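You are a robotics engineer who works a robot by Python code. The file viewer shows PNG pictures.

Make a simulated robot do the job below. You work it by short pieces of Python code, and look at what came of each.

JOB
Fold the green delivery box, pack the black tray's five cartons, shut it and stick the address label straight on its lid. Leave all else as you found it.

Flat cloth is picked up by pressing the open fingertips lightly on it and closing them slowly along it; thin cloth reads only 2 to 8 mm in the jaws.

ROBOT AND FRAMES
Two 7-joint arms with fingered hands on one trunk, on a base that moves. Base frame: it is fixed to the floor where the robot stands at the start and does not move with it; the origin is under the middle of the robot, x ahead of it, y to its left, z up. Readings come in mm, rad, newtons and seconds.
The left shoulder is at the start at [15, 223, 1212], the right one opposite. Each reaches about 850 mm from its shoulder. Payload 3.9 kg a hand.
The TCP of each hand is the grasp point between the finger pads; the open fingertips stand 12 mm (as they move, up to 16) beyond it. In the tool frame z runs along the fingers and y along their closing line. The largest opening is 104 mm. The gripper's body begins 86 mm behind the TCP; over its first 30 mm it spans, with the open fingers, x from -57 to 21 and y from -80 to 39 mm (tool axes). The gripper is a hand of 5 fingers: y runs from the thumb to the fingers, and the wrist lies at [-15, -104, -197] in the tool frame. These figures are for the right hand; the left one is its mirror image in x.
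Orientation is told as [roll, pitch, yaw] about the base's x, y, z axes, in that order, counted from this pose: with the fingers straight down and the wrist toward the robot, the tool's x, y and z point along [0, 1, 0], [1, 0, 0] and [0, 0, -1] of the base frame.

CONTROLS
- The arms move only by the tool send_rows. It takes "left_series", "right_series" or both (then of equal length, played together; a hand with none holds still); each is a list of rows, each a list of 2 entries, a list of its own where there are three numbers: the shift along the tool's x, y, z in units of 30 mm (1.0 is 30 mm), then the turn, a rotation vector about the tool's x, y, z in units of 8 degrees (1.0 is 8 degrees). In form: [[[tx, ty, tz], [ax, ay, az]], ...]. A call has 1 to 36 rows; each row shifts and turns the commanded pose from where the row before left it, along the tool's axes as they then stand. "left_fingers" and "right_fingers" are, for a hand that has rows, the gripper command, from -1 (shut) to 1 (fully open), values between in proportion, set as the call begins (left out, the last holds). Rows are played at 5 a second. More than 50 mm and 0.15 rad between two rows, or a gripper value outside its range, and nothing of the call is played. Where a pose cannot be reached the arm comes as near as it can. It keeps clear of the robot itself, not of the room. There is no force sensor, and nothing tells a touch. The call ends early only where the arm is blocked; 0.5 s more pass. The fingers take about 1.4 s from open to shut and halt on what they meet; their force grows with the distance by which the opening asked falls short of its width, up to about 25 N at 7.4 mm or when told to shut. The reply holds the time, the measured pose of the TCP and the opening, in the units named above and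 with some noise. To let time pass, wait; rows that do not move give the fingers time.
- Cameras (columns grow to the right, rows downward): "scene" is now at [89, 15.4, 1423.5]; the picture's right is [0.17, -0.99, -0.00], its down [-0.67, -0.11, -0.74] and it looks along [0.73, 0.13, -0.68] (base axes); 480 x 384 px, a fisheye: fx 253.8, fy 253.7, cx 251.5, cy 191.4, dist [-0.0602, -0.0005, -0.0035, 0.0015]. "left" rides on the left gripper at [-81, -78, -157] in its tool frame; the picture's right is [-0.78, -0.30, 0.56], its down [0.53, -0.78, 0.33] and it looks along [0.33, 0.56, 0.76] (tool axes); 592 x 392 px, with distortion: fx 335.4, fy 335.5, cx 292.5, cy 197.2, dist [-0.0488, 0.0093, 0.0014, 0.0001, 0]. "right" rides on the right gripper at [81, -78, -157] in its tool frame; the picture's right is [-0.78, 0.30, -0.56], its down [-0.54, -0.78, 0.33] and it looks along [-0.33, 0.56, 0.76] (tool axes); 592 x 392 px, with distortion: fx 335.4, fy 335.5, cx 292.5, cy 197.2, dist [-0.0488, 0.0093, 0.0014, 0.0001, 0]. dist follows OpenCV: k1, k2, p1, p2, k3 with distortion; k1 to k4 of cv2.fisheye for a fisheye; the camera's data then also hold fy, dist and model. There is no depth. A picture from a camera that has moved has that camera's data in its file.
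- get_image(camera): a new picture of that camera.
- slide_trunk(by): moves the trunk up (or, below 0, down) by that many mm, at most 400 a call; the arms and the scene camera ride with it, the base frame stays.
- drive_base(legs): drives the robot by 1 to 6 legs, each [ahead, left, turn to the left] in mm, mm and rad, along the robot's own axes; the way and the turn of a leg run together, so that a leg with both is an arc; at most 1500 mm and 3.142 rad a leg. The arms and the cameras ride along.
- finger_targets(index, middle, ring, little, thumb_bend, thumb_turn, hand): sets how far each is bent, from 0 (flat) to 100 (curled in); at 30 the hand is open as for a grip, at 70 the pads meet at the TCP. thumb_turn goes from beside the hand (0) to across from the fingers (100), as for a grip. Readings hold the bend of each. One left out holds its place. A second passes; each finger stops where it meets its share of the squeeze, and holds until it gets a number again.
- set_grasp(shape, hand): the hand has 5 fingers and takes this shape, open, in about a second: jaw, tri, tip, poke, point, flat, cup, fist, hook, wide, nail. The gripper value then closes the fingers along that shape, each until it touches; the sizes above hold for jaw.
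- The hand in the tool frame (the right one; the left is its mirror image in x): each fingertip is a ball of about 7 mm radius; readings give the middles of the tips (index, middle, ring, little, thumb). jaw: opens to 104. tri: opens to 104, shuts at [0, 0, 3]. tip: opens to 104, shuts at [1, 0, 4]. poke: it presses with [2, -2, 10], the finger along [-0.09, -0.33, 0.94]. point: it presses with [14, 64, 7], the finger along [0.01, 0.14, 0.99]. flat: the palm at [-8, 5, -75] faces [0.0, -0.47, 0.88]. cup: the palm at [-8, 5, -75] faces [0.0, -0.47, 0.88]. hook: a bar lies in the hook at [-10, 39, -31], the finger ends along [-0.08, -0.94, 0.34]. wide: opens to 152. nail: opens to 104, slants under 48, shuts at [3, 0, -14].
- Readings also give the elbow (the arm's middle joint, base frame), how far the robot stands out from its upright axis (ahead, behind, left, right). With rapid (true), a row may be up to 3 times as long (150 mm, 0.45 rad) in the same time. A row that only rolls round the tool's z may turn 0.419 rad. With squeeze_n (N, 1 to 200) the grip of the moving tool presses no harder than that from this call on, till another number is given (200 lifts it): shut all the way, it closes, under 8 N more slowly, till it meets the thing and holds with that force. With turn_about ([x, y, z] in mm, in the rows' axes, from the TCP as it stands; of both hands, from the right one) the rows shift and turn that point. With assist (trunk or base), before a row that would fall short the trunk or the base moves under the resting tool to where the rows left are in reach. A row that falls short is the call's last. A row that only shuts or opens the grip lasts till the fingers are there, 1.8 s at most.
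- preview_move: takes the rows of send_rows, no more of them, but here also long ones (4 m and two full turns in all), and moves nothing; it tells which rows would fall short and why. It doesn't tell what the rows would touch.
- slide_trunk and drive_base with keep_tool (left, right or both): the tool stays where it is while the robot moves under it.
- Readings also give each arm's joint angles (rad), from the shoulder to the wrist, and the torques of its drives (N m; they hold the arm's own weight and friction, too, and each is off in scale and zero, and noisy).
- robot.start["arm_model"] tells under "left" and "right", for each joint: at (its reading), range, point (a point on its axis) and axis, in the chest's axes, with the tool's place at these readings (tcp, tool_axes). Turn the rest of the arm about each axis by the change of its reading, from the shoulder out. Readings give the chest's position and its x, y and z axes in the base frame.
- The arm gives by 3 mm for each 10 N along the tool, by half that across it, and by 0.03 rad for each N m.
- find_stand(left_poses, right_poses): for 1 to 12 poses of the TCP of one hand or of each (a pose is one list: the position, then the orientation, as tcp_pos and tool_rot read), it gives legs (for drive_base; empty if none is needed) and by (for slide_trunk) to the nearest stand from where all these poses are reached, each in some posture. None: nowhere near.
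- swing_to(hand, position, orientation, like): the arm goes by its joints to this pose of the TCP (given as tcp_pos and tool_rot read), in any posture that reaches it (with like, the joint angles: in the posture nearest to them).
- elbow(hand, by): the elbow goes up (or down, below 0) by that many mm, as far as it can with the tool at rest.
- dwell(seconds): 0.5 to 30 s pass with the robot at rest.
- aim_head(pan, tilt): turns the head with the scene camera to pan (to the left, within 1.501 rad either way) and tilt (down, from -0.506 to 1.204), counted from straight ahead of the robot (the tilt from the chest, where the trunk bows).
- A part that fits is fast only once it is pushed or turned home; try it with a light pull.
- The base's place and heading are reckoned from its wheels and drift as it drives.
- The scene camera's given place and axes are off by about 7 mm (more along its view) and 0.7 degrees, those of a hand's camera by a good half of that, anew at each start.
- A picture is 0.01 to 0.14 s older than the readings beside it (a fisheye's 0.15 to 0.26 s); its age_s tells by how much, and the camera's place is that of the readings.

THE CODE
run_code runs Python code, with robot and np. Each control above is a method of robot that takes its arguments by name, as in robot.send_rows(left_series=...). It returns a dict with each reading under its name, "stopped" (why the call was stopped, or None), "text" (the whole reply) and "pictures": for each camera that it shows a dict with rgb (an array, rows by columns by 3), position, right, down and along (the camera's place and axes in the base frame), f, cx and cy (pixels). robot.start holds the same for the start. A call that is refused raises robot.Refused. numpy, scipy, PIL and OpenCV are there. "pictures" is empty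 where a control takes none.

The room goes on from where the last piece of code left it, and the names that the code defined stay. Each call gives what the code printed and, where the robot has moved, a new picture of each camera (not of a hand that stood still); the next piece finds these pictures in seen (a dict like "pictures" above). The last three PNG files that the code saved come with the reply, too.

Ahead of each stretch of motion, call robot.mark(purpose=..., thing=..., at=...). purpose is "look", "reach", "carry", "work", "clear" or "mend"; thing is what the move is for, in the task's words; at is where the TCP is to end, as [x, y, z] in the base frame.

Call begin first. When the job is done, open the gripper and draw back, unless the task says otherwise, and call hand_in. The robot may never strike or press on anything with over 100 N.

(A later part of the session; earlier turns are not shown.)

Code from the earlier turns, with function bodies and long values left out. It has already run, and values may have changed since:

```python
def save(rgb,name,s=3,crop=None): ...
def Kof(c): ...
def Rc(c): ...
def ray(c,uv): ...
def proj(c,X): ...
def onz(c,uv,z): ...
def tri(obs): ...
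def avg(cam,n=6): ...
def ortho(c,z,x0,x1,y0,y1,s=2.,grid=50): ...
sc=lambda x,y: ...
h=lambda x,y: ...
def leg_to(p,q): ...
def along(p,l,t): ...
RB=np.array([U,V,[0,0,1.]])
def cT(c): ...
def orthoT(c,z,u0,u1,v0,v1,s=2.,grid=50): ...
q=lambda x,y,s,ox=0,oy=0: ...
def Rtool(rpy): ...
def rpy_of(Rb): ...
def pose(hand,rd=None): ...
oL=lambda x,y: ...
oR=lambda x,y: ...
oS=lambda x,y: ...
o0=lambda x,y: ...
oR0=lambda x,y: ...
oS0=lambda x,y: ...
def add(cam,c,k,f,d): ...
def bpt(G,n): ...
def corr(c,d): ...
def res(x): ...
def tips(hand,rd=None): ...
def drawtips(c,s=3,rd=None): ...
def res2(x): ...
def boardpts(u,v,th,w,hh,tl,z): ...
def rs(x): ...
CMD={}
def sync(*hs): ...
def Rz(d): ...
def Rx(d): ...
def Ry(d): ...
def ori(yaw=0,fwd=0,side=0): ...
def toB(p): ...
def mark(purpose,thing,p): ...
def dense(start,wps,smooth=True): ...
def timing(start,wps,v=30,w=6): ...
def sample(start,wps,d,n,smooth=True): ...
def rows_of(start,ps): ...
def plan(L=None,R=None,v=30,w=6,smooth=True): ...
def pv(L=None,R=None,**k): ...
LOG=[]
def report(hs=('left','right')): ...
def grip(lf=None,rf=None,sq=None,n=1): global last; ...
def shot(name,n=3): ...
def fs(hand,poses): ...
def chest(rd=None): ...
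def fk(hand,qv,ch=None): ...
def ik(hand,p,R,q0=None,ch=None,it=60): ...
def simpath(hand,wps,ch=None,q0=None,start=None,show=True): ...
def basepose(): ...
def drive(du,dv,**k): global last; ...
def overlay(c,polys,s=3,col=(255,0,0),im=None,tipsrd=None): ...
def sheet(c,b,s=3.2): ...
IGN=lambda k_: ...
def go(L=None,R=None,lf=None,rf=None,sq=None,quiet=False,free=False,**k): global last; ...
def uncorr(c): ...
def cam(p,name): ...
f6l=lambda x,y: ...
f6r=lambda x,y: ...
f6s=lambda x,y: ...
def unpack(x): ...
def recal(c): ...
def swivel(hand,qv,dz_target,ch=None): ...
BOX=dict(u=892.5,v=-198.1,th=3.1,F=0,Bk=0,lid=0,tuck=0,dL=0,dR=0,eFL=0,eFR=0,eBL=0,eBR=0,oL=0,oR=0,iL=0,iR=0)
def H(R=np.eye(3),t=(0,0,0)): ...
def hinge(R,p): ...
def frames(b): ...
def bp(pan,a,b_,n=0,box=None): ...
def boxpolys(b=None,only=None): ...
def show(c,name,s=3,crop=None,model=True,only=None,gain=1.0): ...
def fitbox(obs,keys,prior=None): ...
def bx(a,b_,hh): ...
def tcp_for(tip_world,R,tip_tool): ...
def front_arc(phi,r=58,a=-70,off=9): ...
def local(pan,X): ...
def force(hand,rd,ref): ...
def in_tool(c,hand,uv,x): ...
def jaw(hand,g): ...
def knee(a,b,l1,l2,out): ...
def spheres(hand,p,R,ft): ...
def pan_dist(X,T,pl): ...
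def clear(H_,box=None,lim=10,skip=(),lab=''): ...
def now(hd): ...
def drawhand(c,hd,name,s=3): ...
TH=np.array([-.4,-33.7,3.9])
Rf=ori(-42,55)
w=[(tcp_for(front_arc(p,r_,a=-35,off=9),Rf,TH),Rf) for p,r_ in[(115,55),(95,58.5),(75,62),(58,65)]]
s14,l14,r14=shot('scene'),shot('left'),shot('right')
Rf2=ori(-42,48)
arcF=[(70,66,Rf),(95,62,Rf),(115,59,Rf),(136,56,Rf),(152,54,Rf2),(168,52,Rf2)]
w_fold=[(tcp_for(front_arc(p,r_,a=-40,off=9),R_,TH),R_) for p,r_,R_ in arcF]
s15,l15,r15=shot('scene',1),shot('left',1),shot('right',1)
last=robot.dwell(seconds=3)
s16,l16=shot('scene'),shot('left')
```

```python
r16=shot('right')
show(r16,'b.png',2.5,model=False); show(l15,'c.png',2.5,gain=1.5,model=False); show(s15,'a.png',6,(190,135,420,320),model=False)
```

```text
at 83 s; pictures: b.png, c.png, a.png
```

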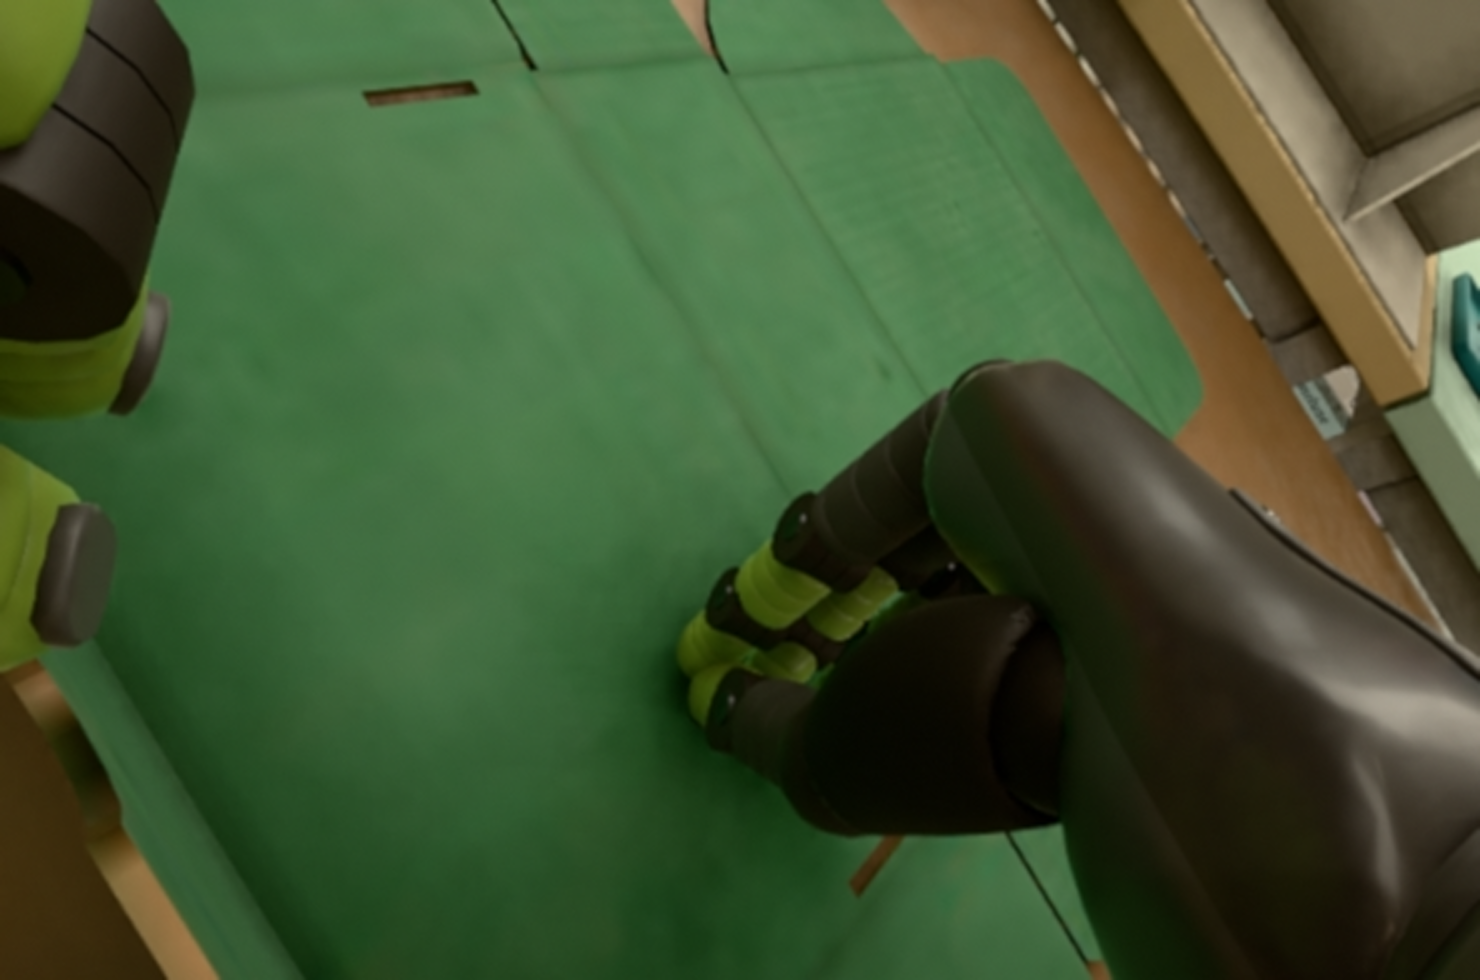

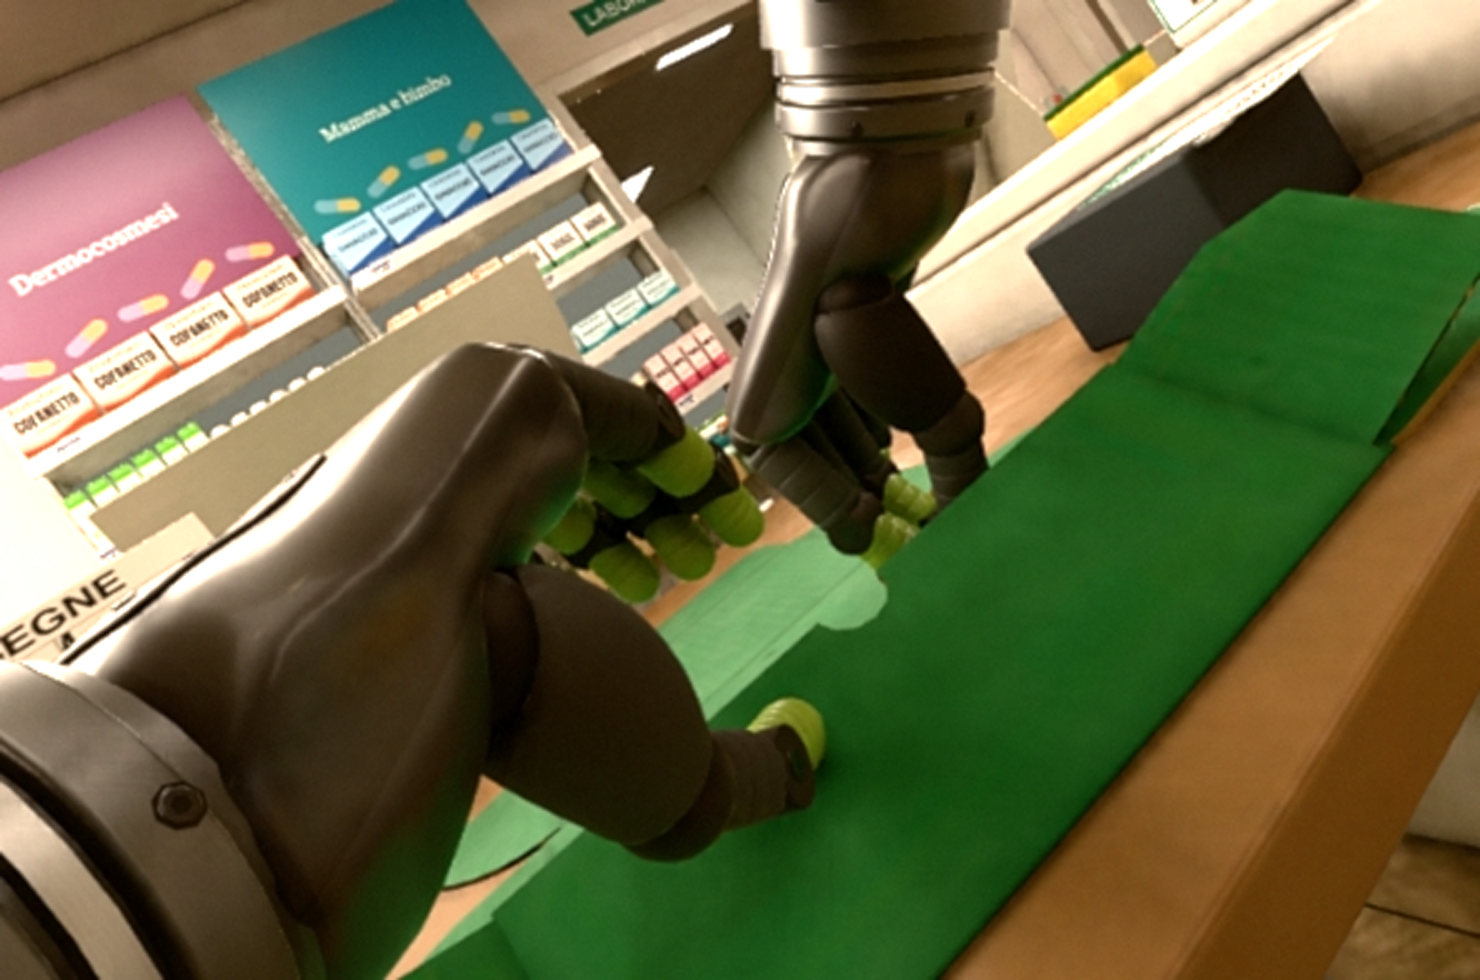

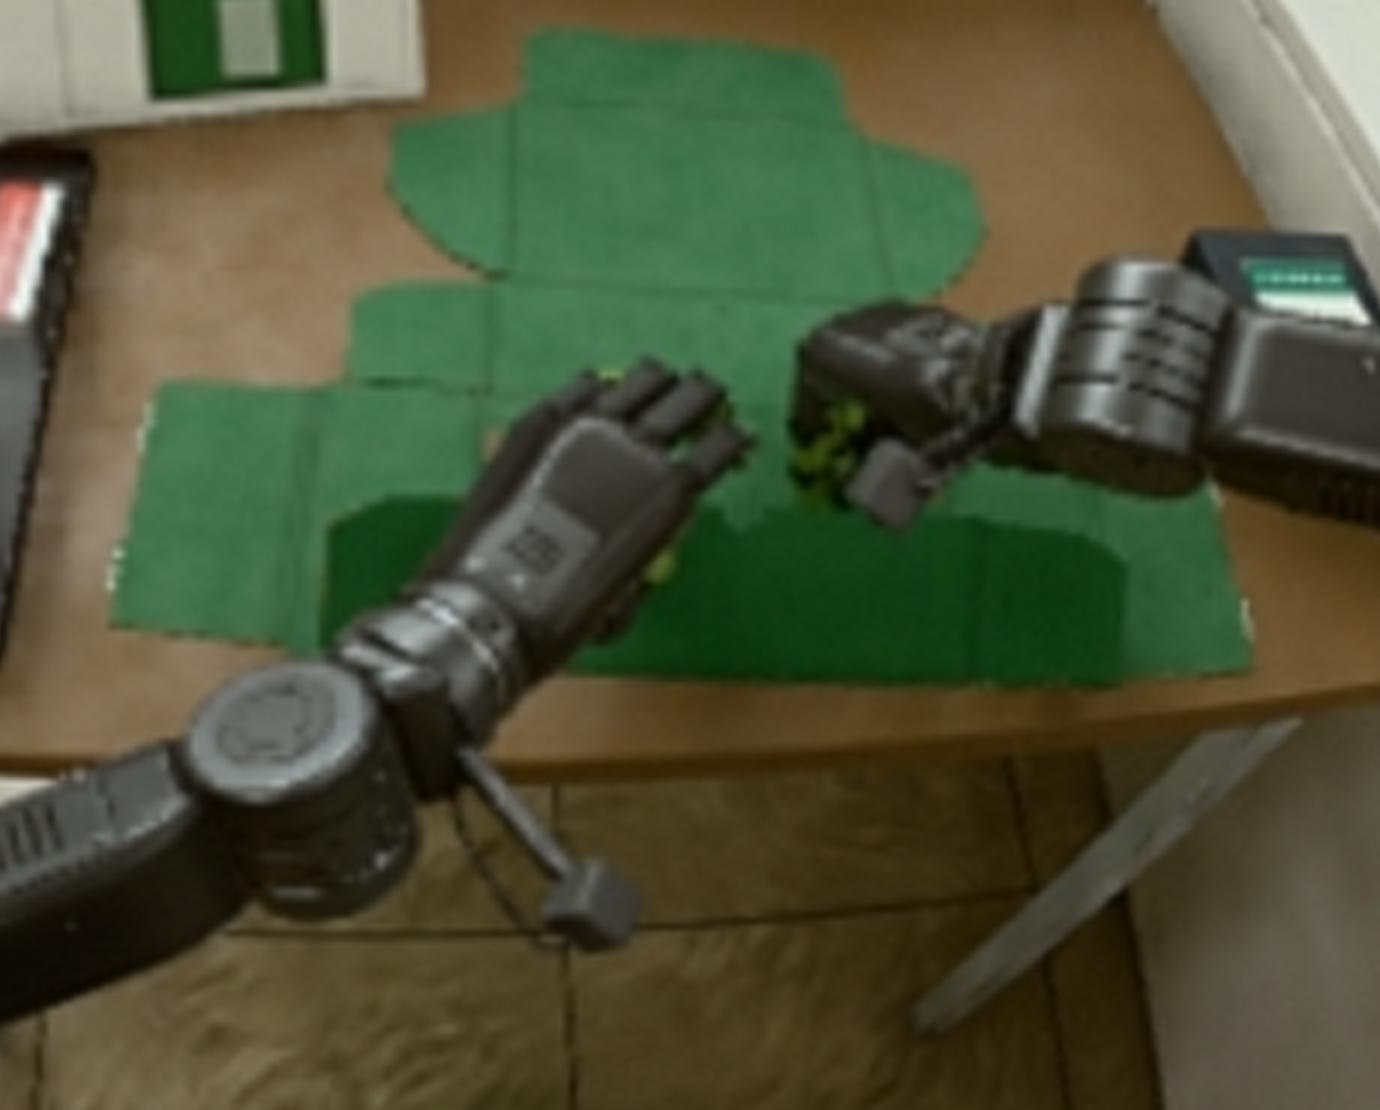

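```python
sq6=lambda x,y:q(x,y,6,190,135)
fitbox([(r16,'base',-115.3,78,h(534,69)),(r16,'base',-107.5,156,h(727,72)),(r16,'base',-111.1,56,h(475,87)),(r16,'base',-111.1,25,h(366,99)),(r16,'base',8.2,142,h(885,372)),(r16,'base',111.1,25,h(855,890)),
 (s16,'iL',-278,-70.5,sq6(112,630)),(s16,'iL',-278,70.5,sq6(158,381)),(s16,'iR',278,-70.5,sq6(1255,672))],['u','v','th'])
BOX.update(F=140,eFR=-10)
fitbox([(r15,'F',-12,-152,h(527,438)),(r15,'F',12,-152,h(597,551)),(l15,'F',-12,-152,h(820,627)),(l15,'F',12,-152,h(878,575)),(l15,'F',114.5,-152,h(1113,363)),(l15,'eFR',186.5,-136.5,h(1284,190)),(l15,'eFR',162,-150.5,h(1205,243))],['F','eFR'])
print('right thumb vs wall'); clear({'right':(*pose('right',r15['rd']),r15['rd']['right_fingertips'])},skip=('base','table'))
BOX.update(F=85)
fitbox([(l16,'F',-12,-152,h(787,622)),(l16,'F',12,-152,h(857,560)),(l16,'F',114.5,-152,h(1085,362)),(l16,'eFR',186.5,-136.5,h(1268,284)),(l16,'eFR',162,-150.5,h(1205,290)),(l16,'eFR',186.5,-80,h(1329,415)),(s16,'eFL',-186.5,-136.5,sq6(300,635)),(s16,'eFL',-186.5,-80,sq6(310,682))],['F','eFR','eFL'])
print('thumb in wall frame',local('F',tips('left')[4]),[local('F',t).round() for t in tips('left')[:4]])
```

```text
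{'u': 889.5, 'v': -178.4, 'th': -5.0} res [-0.3  0.6 -0.4  0.7  0.1  1.1  0.7  1.1 -0.8 -0.  -1.1 -1.5 -1.9 -0.1 -0.9  0.5  0.   0.3]
{'F': 142.8, 'eFR': -22.4} res [-4.2 -3.1 -1.6  1.2 -0.3  2.2  2.1 -0.1 -0.3  1.1  1.8 -0.2 -1.9  0.4]
right thumb vs wall
 r.Tp-F 3
{'F': 81.8, 'eFR': -11.0, 'eFL': -10.1} res [ 0.6  7.  -1.6  8.6  0.1  3.7  0.2  1.3 -3.   0.5  1.4  5.7 -0.7  0.  -1.2  0.1]
thumb in wall frame [ -36.5 -137.7  -34.6] [array([  -4., -182.,    4.]), array([ -17., -181.,   14.]), array([ -31., -183.,   23.]), array([ -49., -192.,   25.])]
at 83 s; pictures: none, as the robot has not moved
```

```python
w=[(tcp_for(front_arc(p,r_,a=-40,off=9),Rf2,TH),Rf2) for p,r_ in[(82,63),(105,60)]]
mark('work','front wall of the green delivery box',w[-1][0])
go(L=w,v=14)
l17=shot('left',2); t0=last['time']
last=robot.dwell(seconds=20)
go(L=[(tcp_for(front_arc(p,r_,a=-40,off=9),Rf2,TH),Rf2) for p,r_ in[(90,62),(72,64)]],v=14)
s18,l18=shot('scene'),shot('left'); BOX['F']=105
show(l17,'b.png',2.5,gain=1.5,only=['F','eFL','eFR','base']); BOX['F']=82
show(s18,'a.png',6,(190,135,420,320)); show(l18,'c.png',2.5,gain=1.5,only=['F','eFL','eFR','base'])
```

```text
left at [ 856.6 -228.8  909.2] err [ 0.1  0.2 -0.7] rot err [-0.1  0.4  0.1] w 53.3 elbow [ 417.4 -485.   929.6] tq [10.4, -1.28, 4.28, 4.89, -0.74, -0.53, 0.0]
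left at [ 853.  -261.7  908.4] err [-0.5  2.3  0.7] rot err [0.  0.3 0.2] w 51.7 elbow [ 412.8 -504.8  916.9] tq [7.92, -0.28, 2.83, 5.66, -0.7, -0.62, 0.08]
at 106 s; pictures: scene, left, b.png, a.png, c.png
```

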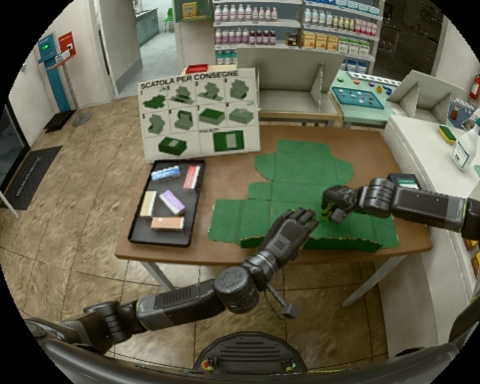

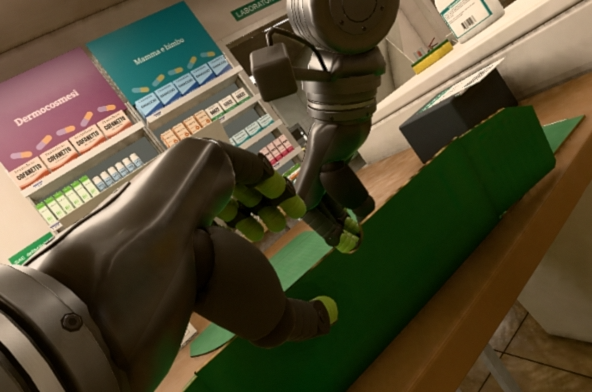

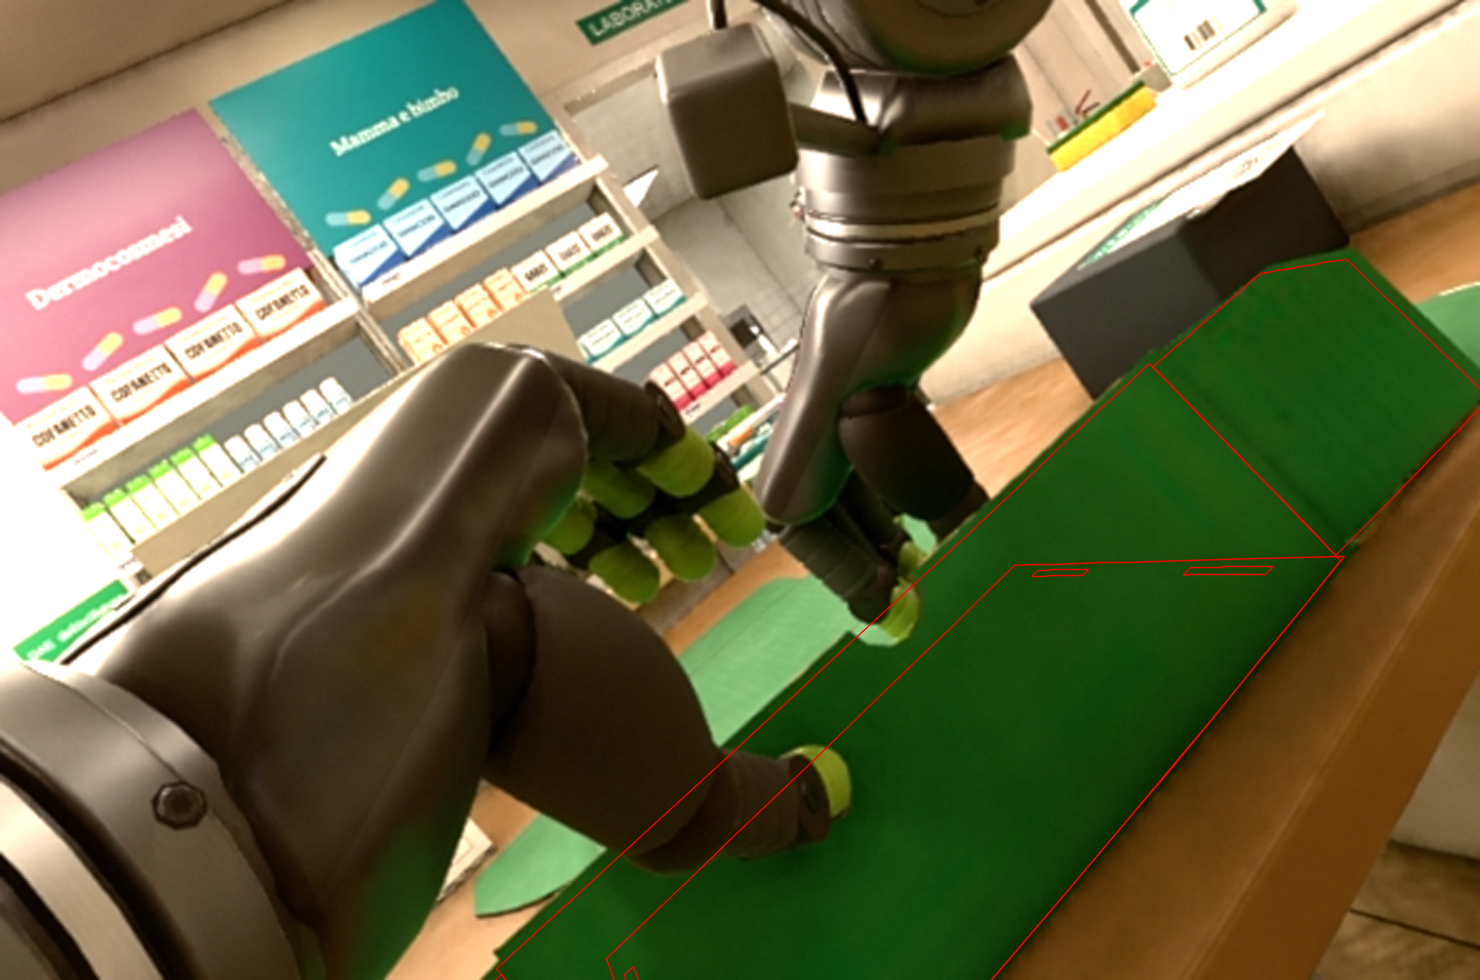

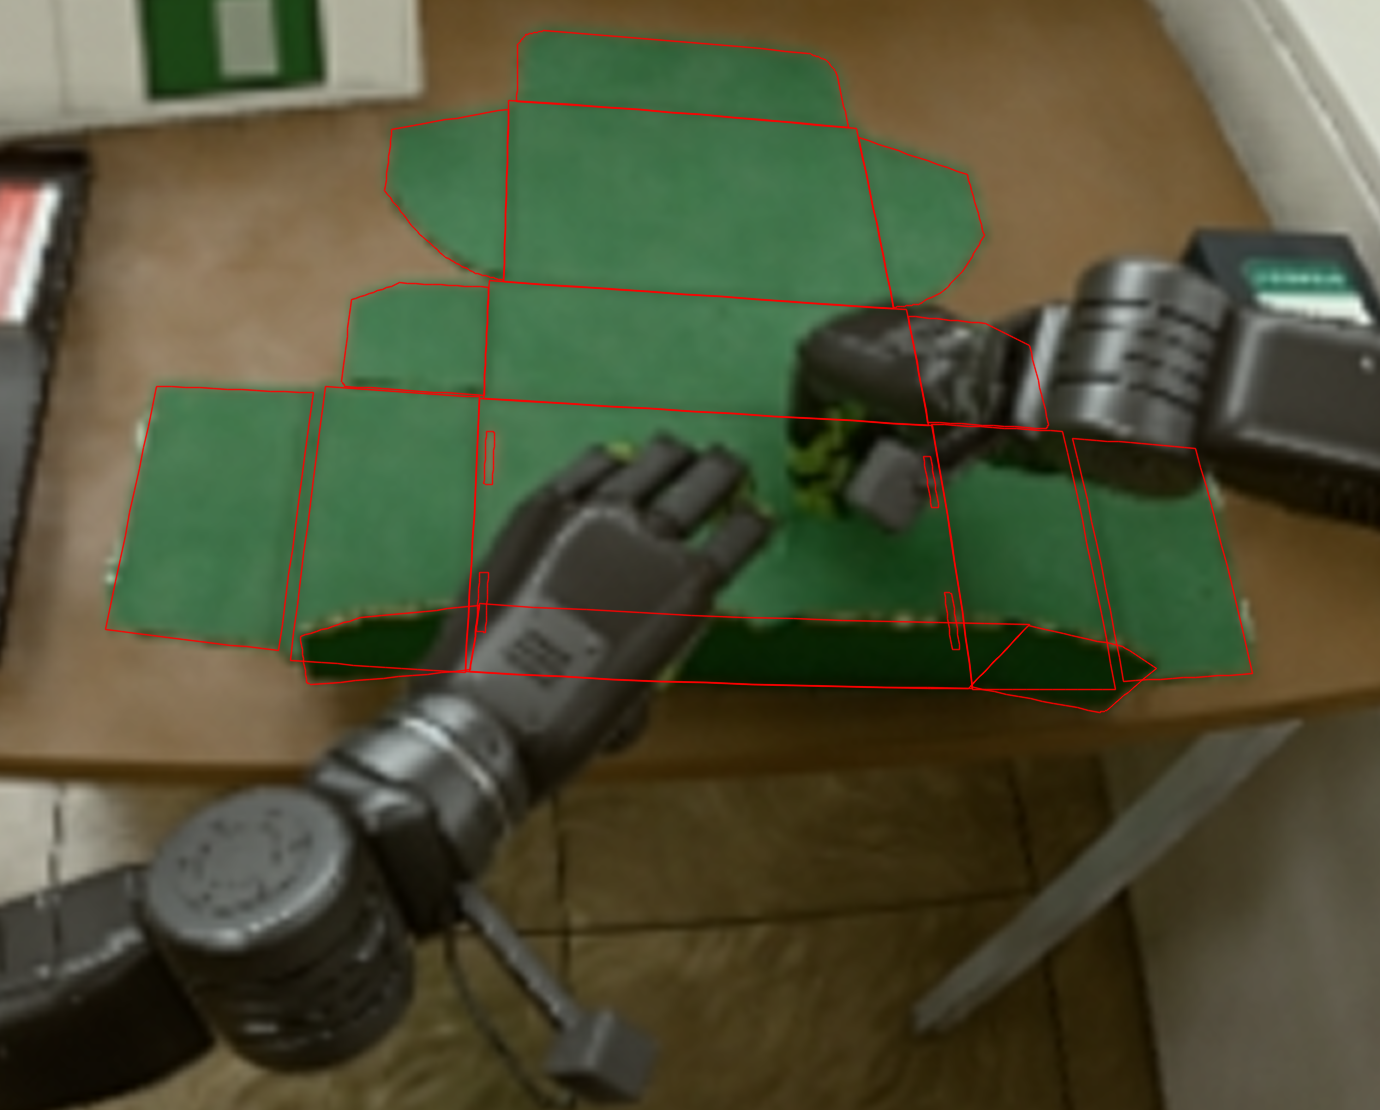

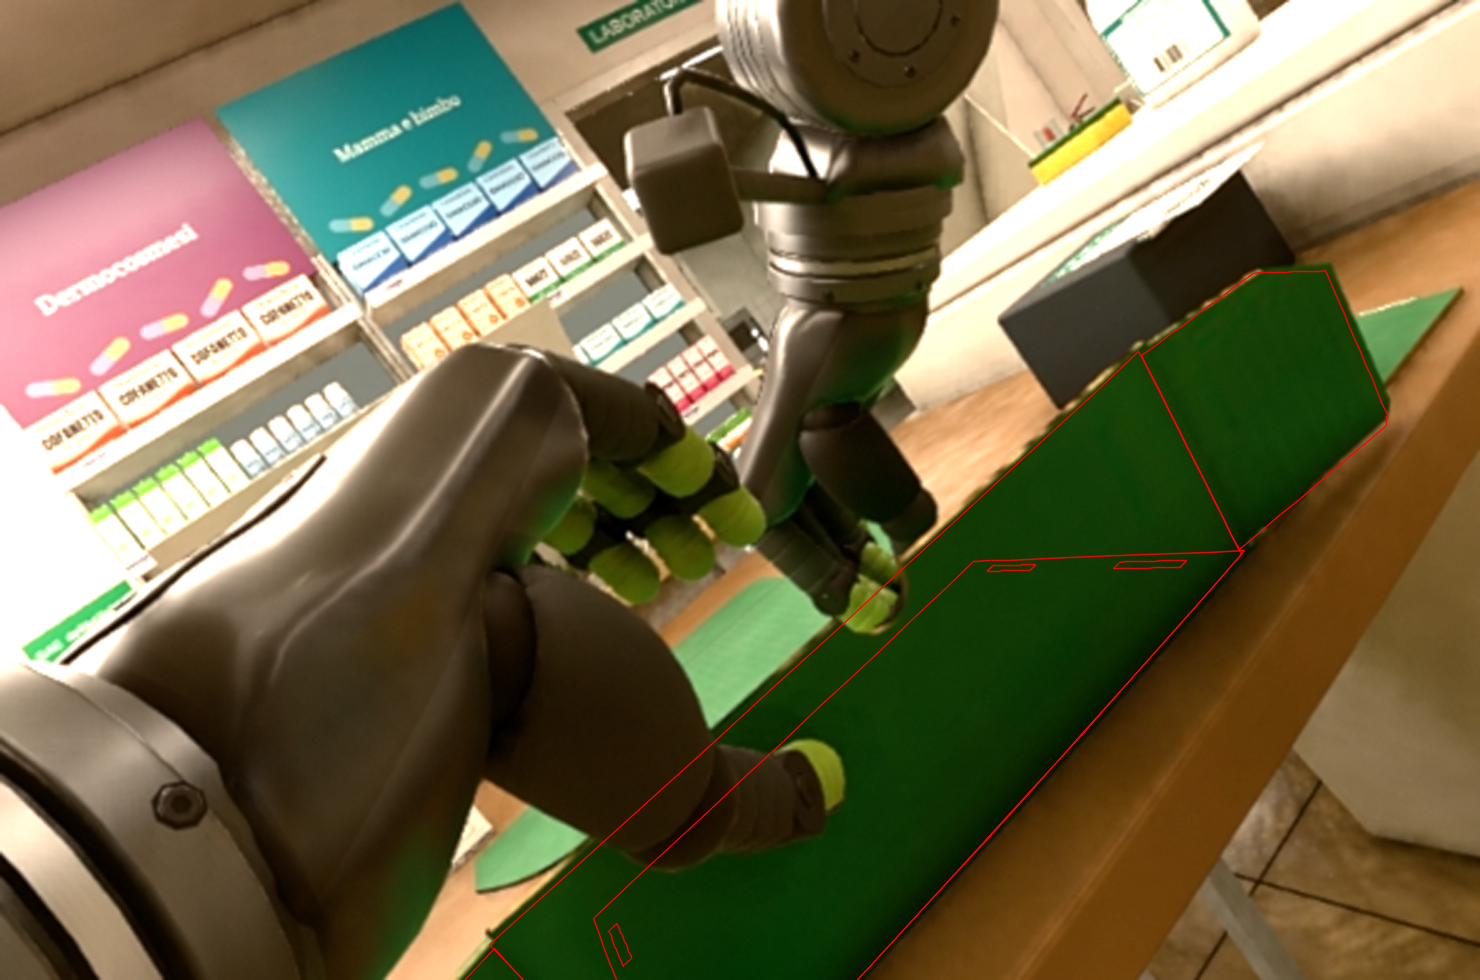

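```python
def chest_at(u,v,head):
    bp_,th=basepose(); cp,cR=chest(); Rm=Rz(head-np.degrees(th)); return np.array([u,v,0])+Rm@(cp-bp_),Rm@cR
def moved(hd,u,v,head,p=None):
    bp_,th=basepose(); p,R=p or CMD[hd]; Rm=Rz(head-np.degrees(th)); return np.array([u,v,0])+Rm@(np.array(p,float)-bp_),Rm@R
NEW=(718,-606,70); ch2=chest_at(*NEW)
BOXN=dict(BOX,u=885,v=-208,th=0)
FT=np.array([-12,106,-22.])   # guess of the flat index tip
def peg(a,b_,hh,yaw,pitch,box): R_=ori(yaw+box['th'],pitch); return (tcp_for(bp('base',a,b_,hh,box),R_,FT),R_)
wl0=[([800,-330,930],ori(-50,35)),([610,-260,930],ori(-65,15))]
q1=simpath('left',wl0)
simpath('left',[peg(-195,200,10,-88,14,BOXN),peg(-92,195,9,-92,14,BOXN),peg(-98,143,60,-105,16,BOXN),peg(-100,83,60,-105,16,BOXN),peg(-100,38,45,-105,10,BOXN)],ch=ch2,q0=q1,start=moved('left',*NEW,p=wl0[-1]))
wr0=[([943,-168,960],ori(20))]
q2=simpath('right',wr0)
print(moved('right',*NEW,p=wr0[-1])[0],moved('left',*NEW,p=wl0[-1])[0])
simpath('right',[([850,-258,925],ori(-5,5)),([850,-258,875],ori(-5,5)),([850,-290,925],ori(0,5,7)),([890,-236,834],ori(10))],ch=ch2,q0=q2,start=moved('right',*NEW,p=wr0[-1]))
```

```text
left [ 800. -330.  930.] err 0/0 worst 0 elbow [ 341. -390. 1051.] wrist [ 638. -446. 1032.] q [1.01, 0.56, -1.76, 2.3, 2.82, 0.96, -1.77]
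left [ 610. -260.  930.] err 0/0 worst 0 elbow [ 256. -419. 1283.] wrist [ 466. -311. 1093.] q [1.99, 0.86, -2.52, 2.13, 2.83, 0.04, -1.34]
left [592.1   0.6 785. ] err 0/0 worst 0 elbow [ 378. -239. 1111.] wrist [443.  10. 951.] q [1.18, 0.81, -1.79, 0.81, 2.82, -0.96, -1.85]
left [695.9   2.4 784. ] err 0/0 worst 0 elbow [ 445. -219. 1102.] wrist [547.  23. 950.] q [1.21, 0.59, -1.81, 0.72, 2.79, -0.92, -1.78]
left [697.5 -28.6 831.6] err 0/0 worst 0 elbow [ 428. -214. 1130.] wrist [552.  26. 992.] q [1.3, 0.65, -1.83, 0.86, 2.75, -1.07, -1.82]
left [695.5 -88.6 831.6] err 0/0 worst 0 elbow [ 376. -230. 1145.] wrist [550. -34. 992.] q [1.33, 0.83, -1.88, 1.25, 2.7, -0.85, -1.75]
left [ 691.  -132.4  826.9] err 0/0 worst 0 elbow [ 358. -234. 1168.] wrist [ 562.  -82. 1003.] q [1.43, 0.89, -2.02, 1.5, 2.55, -0.66, -1.58]
right [ 943. -168.  960.] err 0/0 worst 0 elbow [1219. -455. 1211.] wrist [ 993. -261. 1157.] q [1.61, 1.06, -1.78, 1.99, 1.07, -0.88, 0.77]
[1089.5 -235.9  960. ] [ 745.  -210.1  930. ]
right [ 850. -258.  925.] err 0/0 worst 0 elbow [1150. -433. 1154.] wrist [ 854. -380. 1112.] q [1.41, 0.44, -1.77, 2.22, 0.54, -1.47, 1.63]
right [ 850. -258.  875.] err 0/0 worst 0 elbow [1145. -438. 1125.] wrist [ 854. -380. 1062.] q [1.32, 0.43, -1.85, 2.14, 0.4, -1.41, 1.66]
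right [ 850. -290.  925.] err 0/0 worst 0 elbow [1183. -469. 1151.] wrist [ 889. -411. 1109.] q [1.39, 0.59, -1.79, 2.34, 0.48, -1.3, 1.62]
right [ 890. -236.  834.] err 0/0 worst 0 elbow [1176. -464. 1140.] wrist [ 923. -336. 1031.] q [1.36, 0.56, -1.92, 1.97, 0.52, -0.96, 1.31]
at 106 s; pictures: none, as the robot has not moved
```

```python
print(last['left_joint angles'],last['right_joint angles'])
for c in LOG[::3]: print(c['rd']['time'],c['rd']['left_joint angles'])
qgood=[0.6,0.9,-0.73,1.64,1.3,-1.2,-1.0]
tgt=([640,-250,940],ori(-65,12))
qg=ik('left',np.array(tgt[0],float),tgt[1],qgood); print(qg[0].round(2),qg[1:3],qg[3][3])
simpath('left',[peg(-195,200,10,-88,14,BOXN),peg(-92,195,9,-92,14,BOXN),peg(-98,143,60,-105,16,BOXN),peg(-100,83,60,-105,16,BOXN),peg(-100,38,45,-105,10,BOXN)],ch=ch2,q0=qg[0],start=moved('left',*NEW,p=tgt))
```

```text
[0.386, 0.312, -1.196, 1.96, 2.513, 0.628, -2.086] [1.354, 0.977, -1.847, 1.806, 0.82, -0.607, 0.792]
26.2 [1.059, 0.726, -0.848, 1.902, 0.77, -1.602, 0.843]
29.9 [1.223, 0.784, -0.792, 1.468, 0.63, -1.719, 0.99]
39.2 [1.56, 0.227, -0.75, 0.342, 0.899, -1.159, -0.187]
47.2 [0.744, 1.049, -0.559, 2.042, 1.456, -1.316, -0.211]
52.1 [0.192, 1.138, -0.791, 2.419, 1.147, -0.955, -0.511]
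57.4 [0.595, 0.953, -0.754, 1.672, 1.689, -1.403, -1.375]
66.0 [0.176, 0.288, -1.033, 1.941, 2.239, 0.429, -1.993]
67.8 [0.009, 0.264, -0.958, 1.925, 2.014, 0.316, -1.895]
69.5 [-0.124, 0.234, -0.866, 1.88, 1.642, 0.197, -1.609]
73.5 [0.284, 0.201, -1.005, 1.737, 2.238, 0.318, -1.927]
75.3 [0.131, 0.251, -1.063, 1.937, 2.175, 0.415, -1.998]
77.8 [0.454, 0.255, -1.138, 1.716, 2.505, 0.456, -2.002]
82.9 [0.349, 0.305, -1.211, 1.984, 2.473, 0.651, -2.089]
105.5 [0.386, 0.312, -1.196, 1.96, 2.513, 0.628, -2.086]
[ 0.6  0.7 -0.7  2.1  1.2 -1.1 -0.2] (np.float64(0.0006233347179759806), np.float64(0.00010695981020893747)) [ 287.1 -481.4 1007.2]
left [592.1   0.6 785. ] err 0/0 worst 0 elbow [ 394. -280. 1022.] wrist [443.  10. 951.] q [0.73, 0.66, -0.55, 0.81, 1.77, -1.26, -1.57]
left [695.9   2.4 784. ] err 0/0 worst 0 elbow [ 459. -259. 1021.] wrist [547.  23. 950.] q [0.84, 0.48, -0.64, 0.72, 1.69, -1.21, -1.52]
left [697.5 -28.6 831.6] err 0/0 worst 0 elbow [ 445. -255. 1031.] wrist [552.  26. 992.] q [0.86, 0.53, -0.65, 0.85, 1.73, -1.4, -1.55]
left [695.5 -88.6 831.6] err 0/0 worst 0 elbow [ 393. -293. 1008.] wrist [550. -34. 992.] q [0.66, 0.66, -0.62, 1.25, 1.74, -1.3, -1.37]
left [ 691.  -132.4  826.9] err 0/0 worst 0 elbow [ 363. -311. 1008.] wrist [ 562.  -82. 1003.] q [0.58, 0.74, -0.67, 1.5, 1.64, -1.23, -1.19]
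at 106 s; pictures: none, as the robot has not moved
```

```python
wl0=[([815,-330,935],ori(-45,42))]
q1=simpath('left',wl0)
def jointpath(hd,qa,qb,ft,other=None,n=8,box=None):
    for t in np.linspace(0,1,n):
        p,R,pts,_=fk(hd,np.array(qa)*(1-t)+np.array(qb)*t); Hh={hd:(p,R,ft)}
        if other: Hh.update(other)
        clear(Hh,box,lim=25,lab=str(p.round())+str(pts[3].round()),skip=('base',))
tgt=([620,-250,950],ori(-65,12)); qg=ik('left',np.array(tgt[0],float),tgt[1],qgood)[0]
jointpath('left',q1,qg,last['left_fingertips'])
```

```text
left [ 815. -330.  935.] err 0/0 worst 0 elbow [ 366. -510.  935.] wrist [ 656. -468. 1012.] q [0.41, 0.47, -1.28, 2.27, 2.7, 0.84, -2.21]
[ 815. -330.  935.][ 366. -510.  935.] 
[ 817. -302. 1002.][ 352. -504.  945.] 
[ 814. -301. 1049.][ 338. -499.  956.] 
[ 807. -312. 1065.][ 324. -495.  967.] 
[ 790. -320. 1050.][ 310. -492.  979.] 
[ 757. -311. 1014.][ 297. -490.  992.] 
[ 700. -284.  975.][ 285. -488. 1005.] 
[ 620. -250.  950.][ 272. -488. 1018.]
at 106 s; pictures: none, as the robot has not moved
```

```python
def swing(hd,p,R,like=None):
    global last
    kw=dict(like=[float(x) for x in like]) if like is not None else {}
    last=robot.swing_to(hand=hd,position=toB(p),orientation=[float(a) for a in rpy_of(RB.T@R)],**kw); CMD[hd]=(np.array(p,float),R); print(last['stopped']); report([hd]); sync(hd); print(last[hd+'_joint angles'])
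mark('clear','green delivery box',[815,-330,935])
ok=go(L=wl0,R=[([943,-170,925],ori(15))],rf=0,v=30,free=True)
mark('reach','back wall of the green delivery box',tgt[0])
swing('left',*tgt,like=qg)
```

```text
left at [ 815.9 -328.4  935.2] err [0.9 1.6 0.2] rot err [-0.2  0.1 -0.2] w 51.8 elbow [ 367.2 -506.   933.7] tq [6.85, 0.16, 3.26, 4.86, -0.69, -0.73, 0.03]
right at [ 940.  -170.2  924.6] err [-3.  -0.2 -0.4] rot err [ 0.3 -0.1  0.1] w 50.8 elbow [1214.5 -448.3 1191. ] tq [16.92, 0.1, 9.63, 1.2, -0.52, 0.27, -0.09]
None
left at [ 621.1 -250.3  949.5] err [ 1.1 -0.3 -0.5] rot err [-0.1  0.   0.2] w 51.8 elbow [ 271.6 -484.4 1017.9] tq [11.74, 5.41, 4.99, 2.59, 0.09, 0.78, 0.08]
[0.59, 0.796, -0.642, 2.126, 1.236, -1.117, -0.227]
at 112 s; pictures: scene, right, left
```

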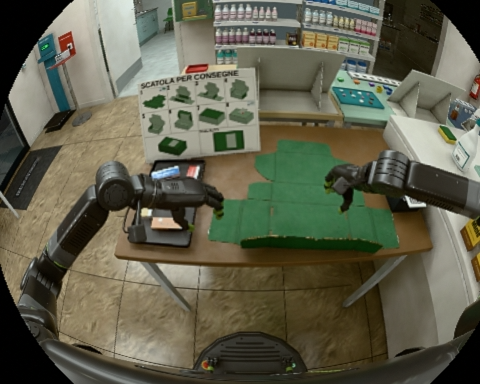

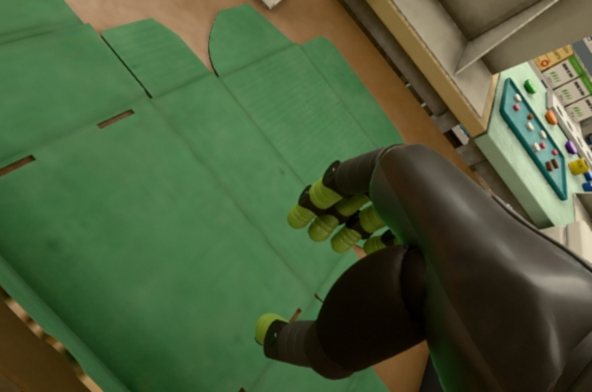

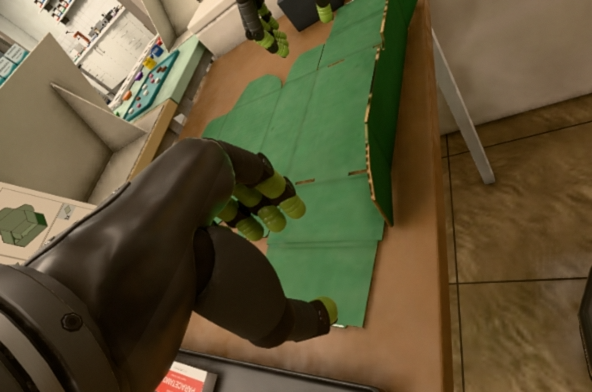

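```python
mark('reach','back wall of the green delivery box',[575,-100,900])
wl=[([575,-100,900],ori(-82,12))]; wr=[([855,-250,935],ori(-5,3))]
pv(L=wl,R=wr)
go(L=wl,R=wr,v=35,free=True)
last=robot.set_grasp(shape='flat',hand='left'); print(last['left_fingertips'],last['left_bend'])
bp_,th=basepose(); leg=leg_to(np.array([bp_[0],bp_[1],th]),np.array([NEW[0],NEW[1],np.radians(NEW[2])]))
last=robot.drive_base(legs=[[float(x) for x in leg]],keep_tool='both'); print(basepose(),last['stopped'],{k_:last[k_] for k_ in last if k_ not in robot.start}); report(); sync()
print(last['left_joint angles'],last['right_joint angles'])
s19,l19,r19=shot('scene'),shot('left'),shot('right')
show(s19,'a.png',6,(120,140,370,330)); show(r19,'b.png',2.5); show(l19,'c.png',2.5)
```

```text
7 rows: ['every row is in reach']
left at [575.5 -99.6 897.6] err [ 0.5  0.4 -2.4] rot err [-0.1 -0.3 -0.2] w 51.8 elbow [ 349.5 -392.4 1035.1] tq [16.61, 4.62, 5.2, 3.87, 0.78, 0.31, 0.08]
right at [ 856.8 -249.4  934.4] err [ 1.8  0.6 -0.6] rot err [-0.1  0.1 -0.1] w 50.8 elbow [1161.9 -389.3 1165.2] tq [16.61, 1.46, 7.34, 2.47, -1.1, -0.07, 0.03]
[[-11.5, 93.8, -21.4], [11.0, 104.3, -16.9], [31.5, 94.5, -21.2], [53.0, 70.2, -30.4], [-47.0, 53.7, -44.7]] [3.0, 2.0, 3.0, 11.0, 33.0, 17.0]
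(array([ 722.1, -611.3,    0. ]), np.float64(1.2180206734209356)) None {}
left at [ 576.4 -100.4  897.4] err [ 0.9 -0.9 -0.2] rot err [ 0.3  0.6 -0.4] w 0.0 elbow [ 264.3 -358.3 1066.9] tq [9.97, 11.53, 6.15, 2.17, 0.64, 0.43, 0.05]
right at [ 856.7 -251.8  934.7] err [-0.2 -2.3  0.3] rot err [ 0.1  0.2 -0.4] w 50.8 elbow [1154.4 -438.9 1159.9] tq [18.65, 0.88, 8.82, 2.45, -1.0, -0.09, -0.02]
[0.339, 1.094, -0.379, 1.71, 1.789, -1.049, -0.967] [1.428, 0.466, -1.721, 2.196, 0.621, -1.447, 1.58]
at 119 s; pictures: scene, right, left, a.png, b.png, c.png
```

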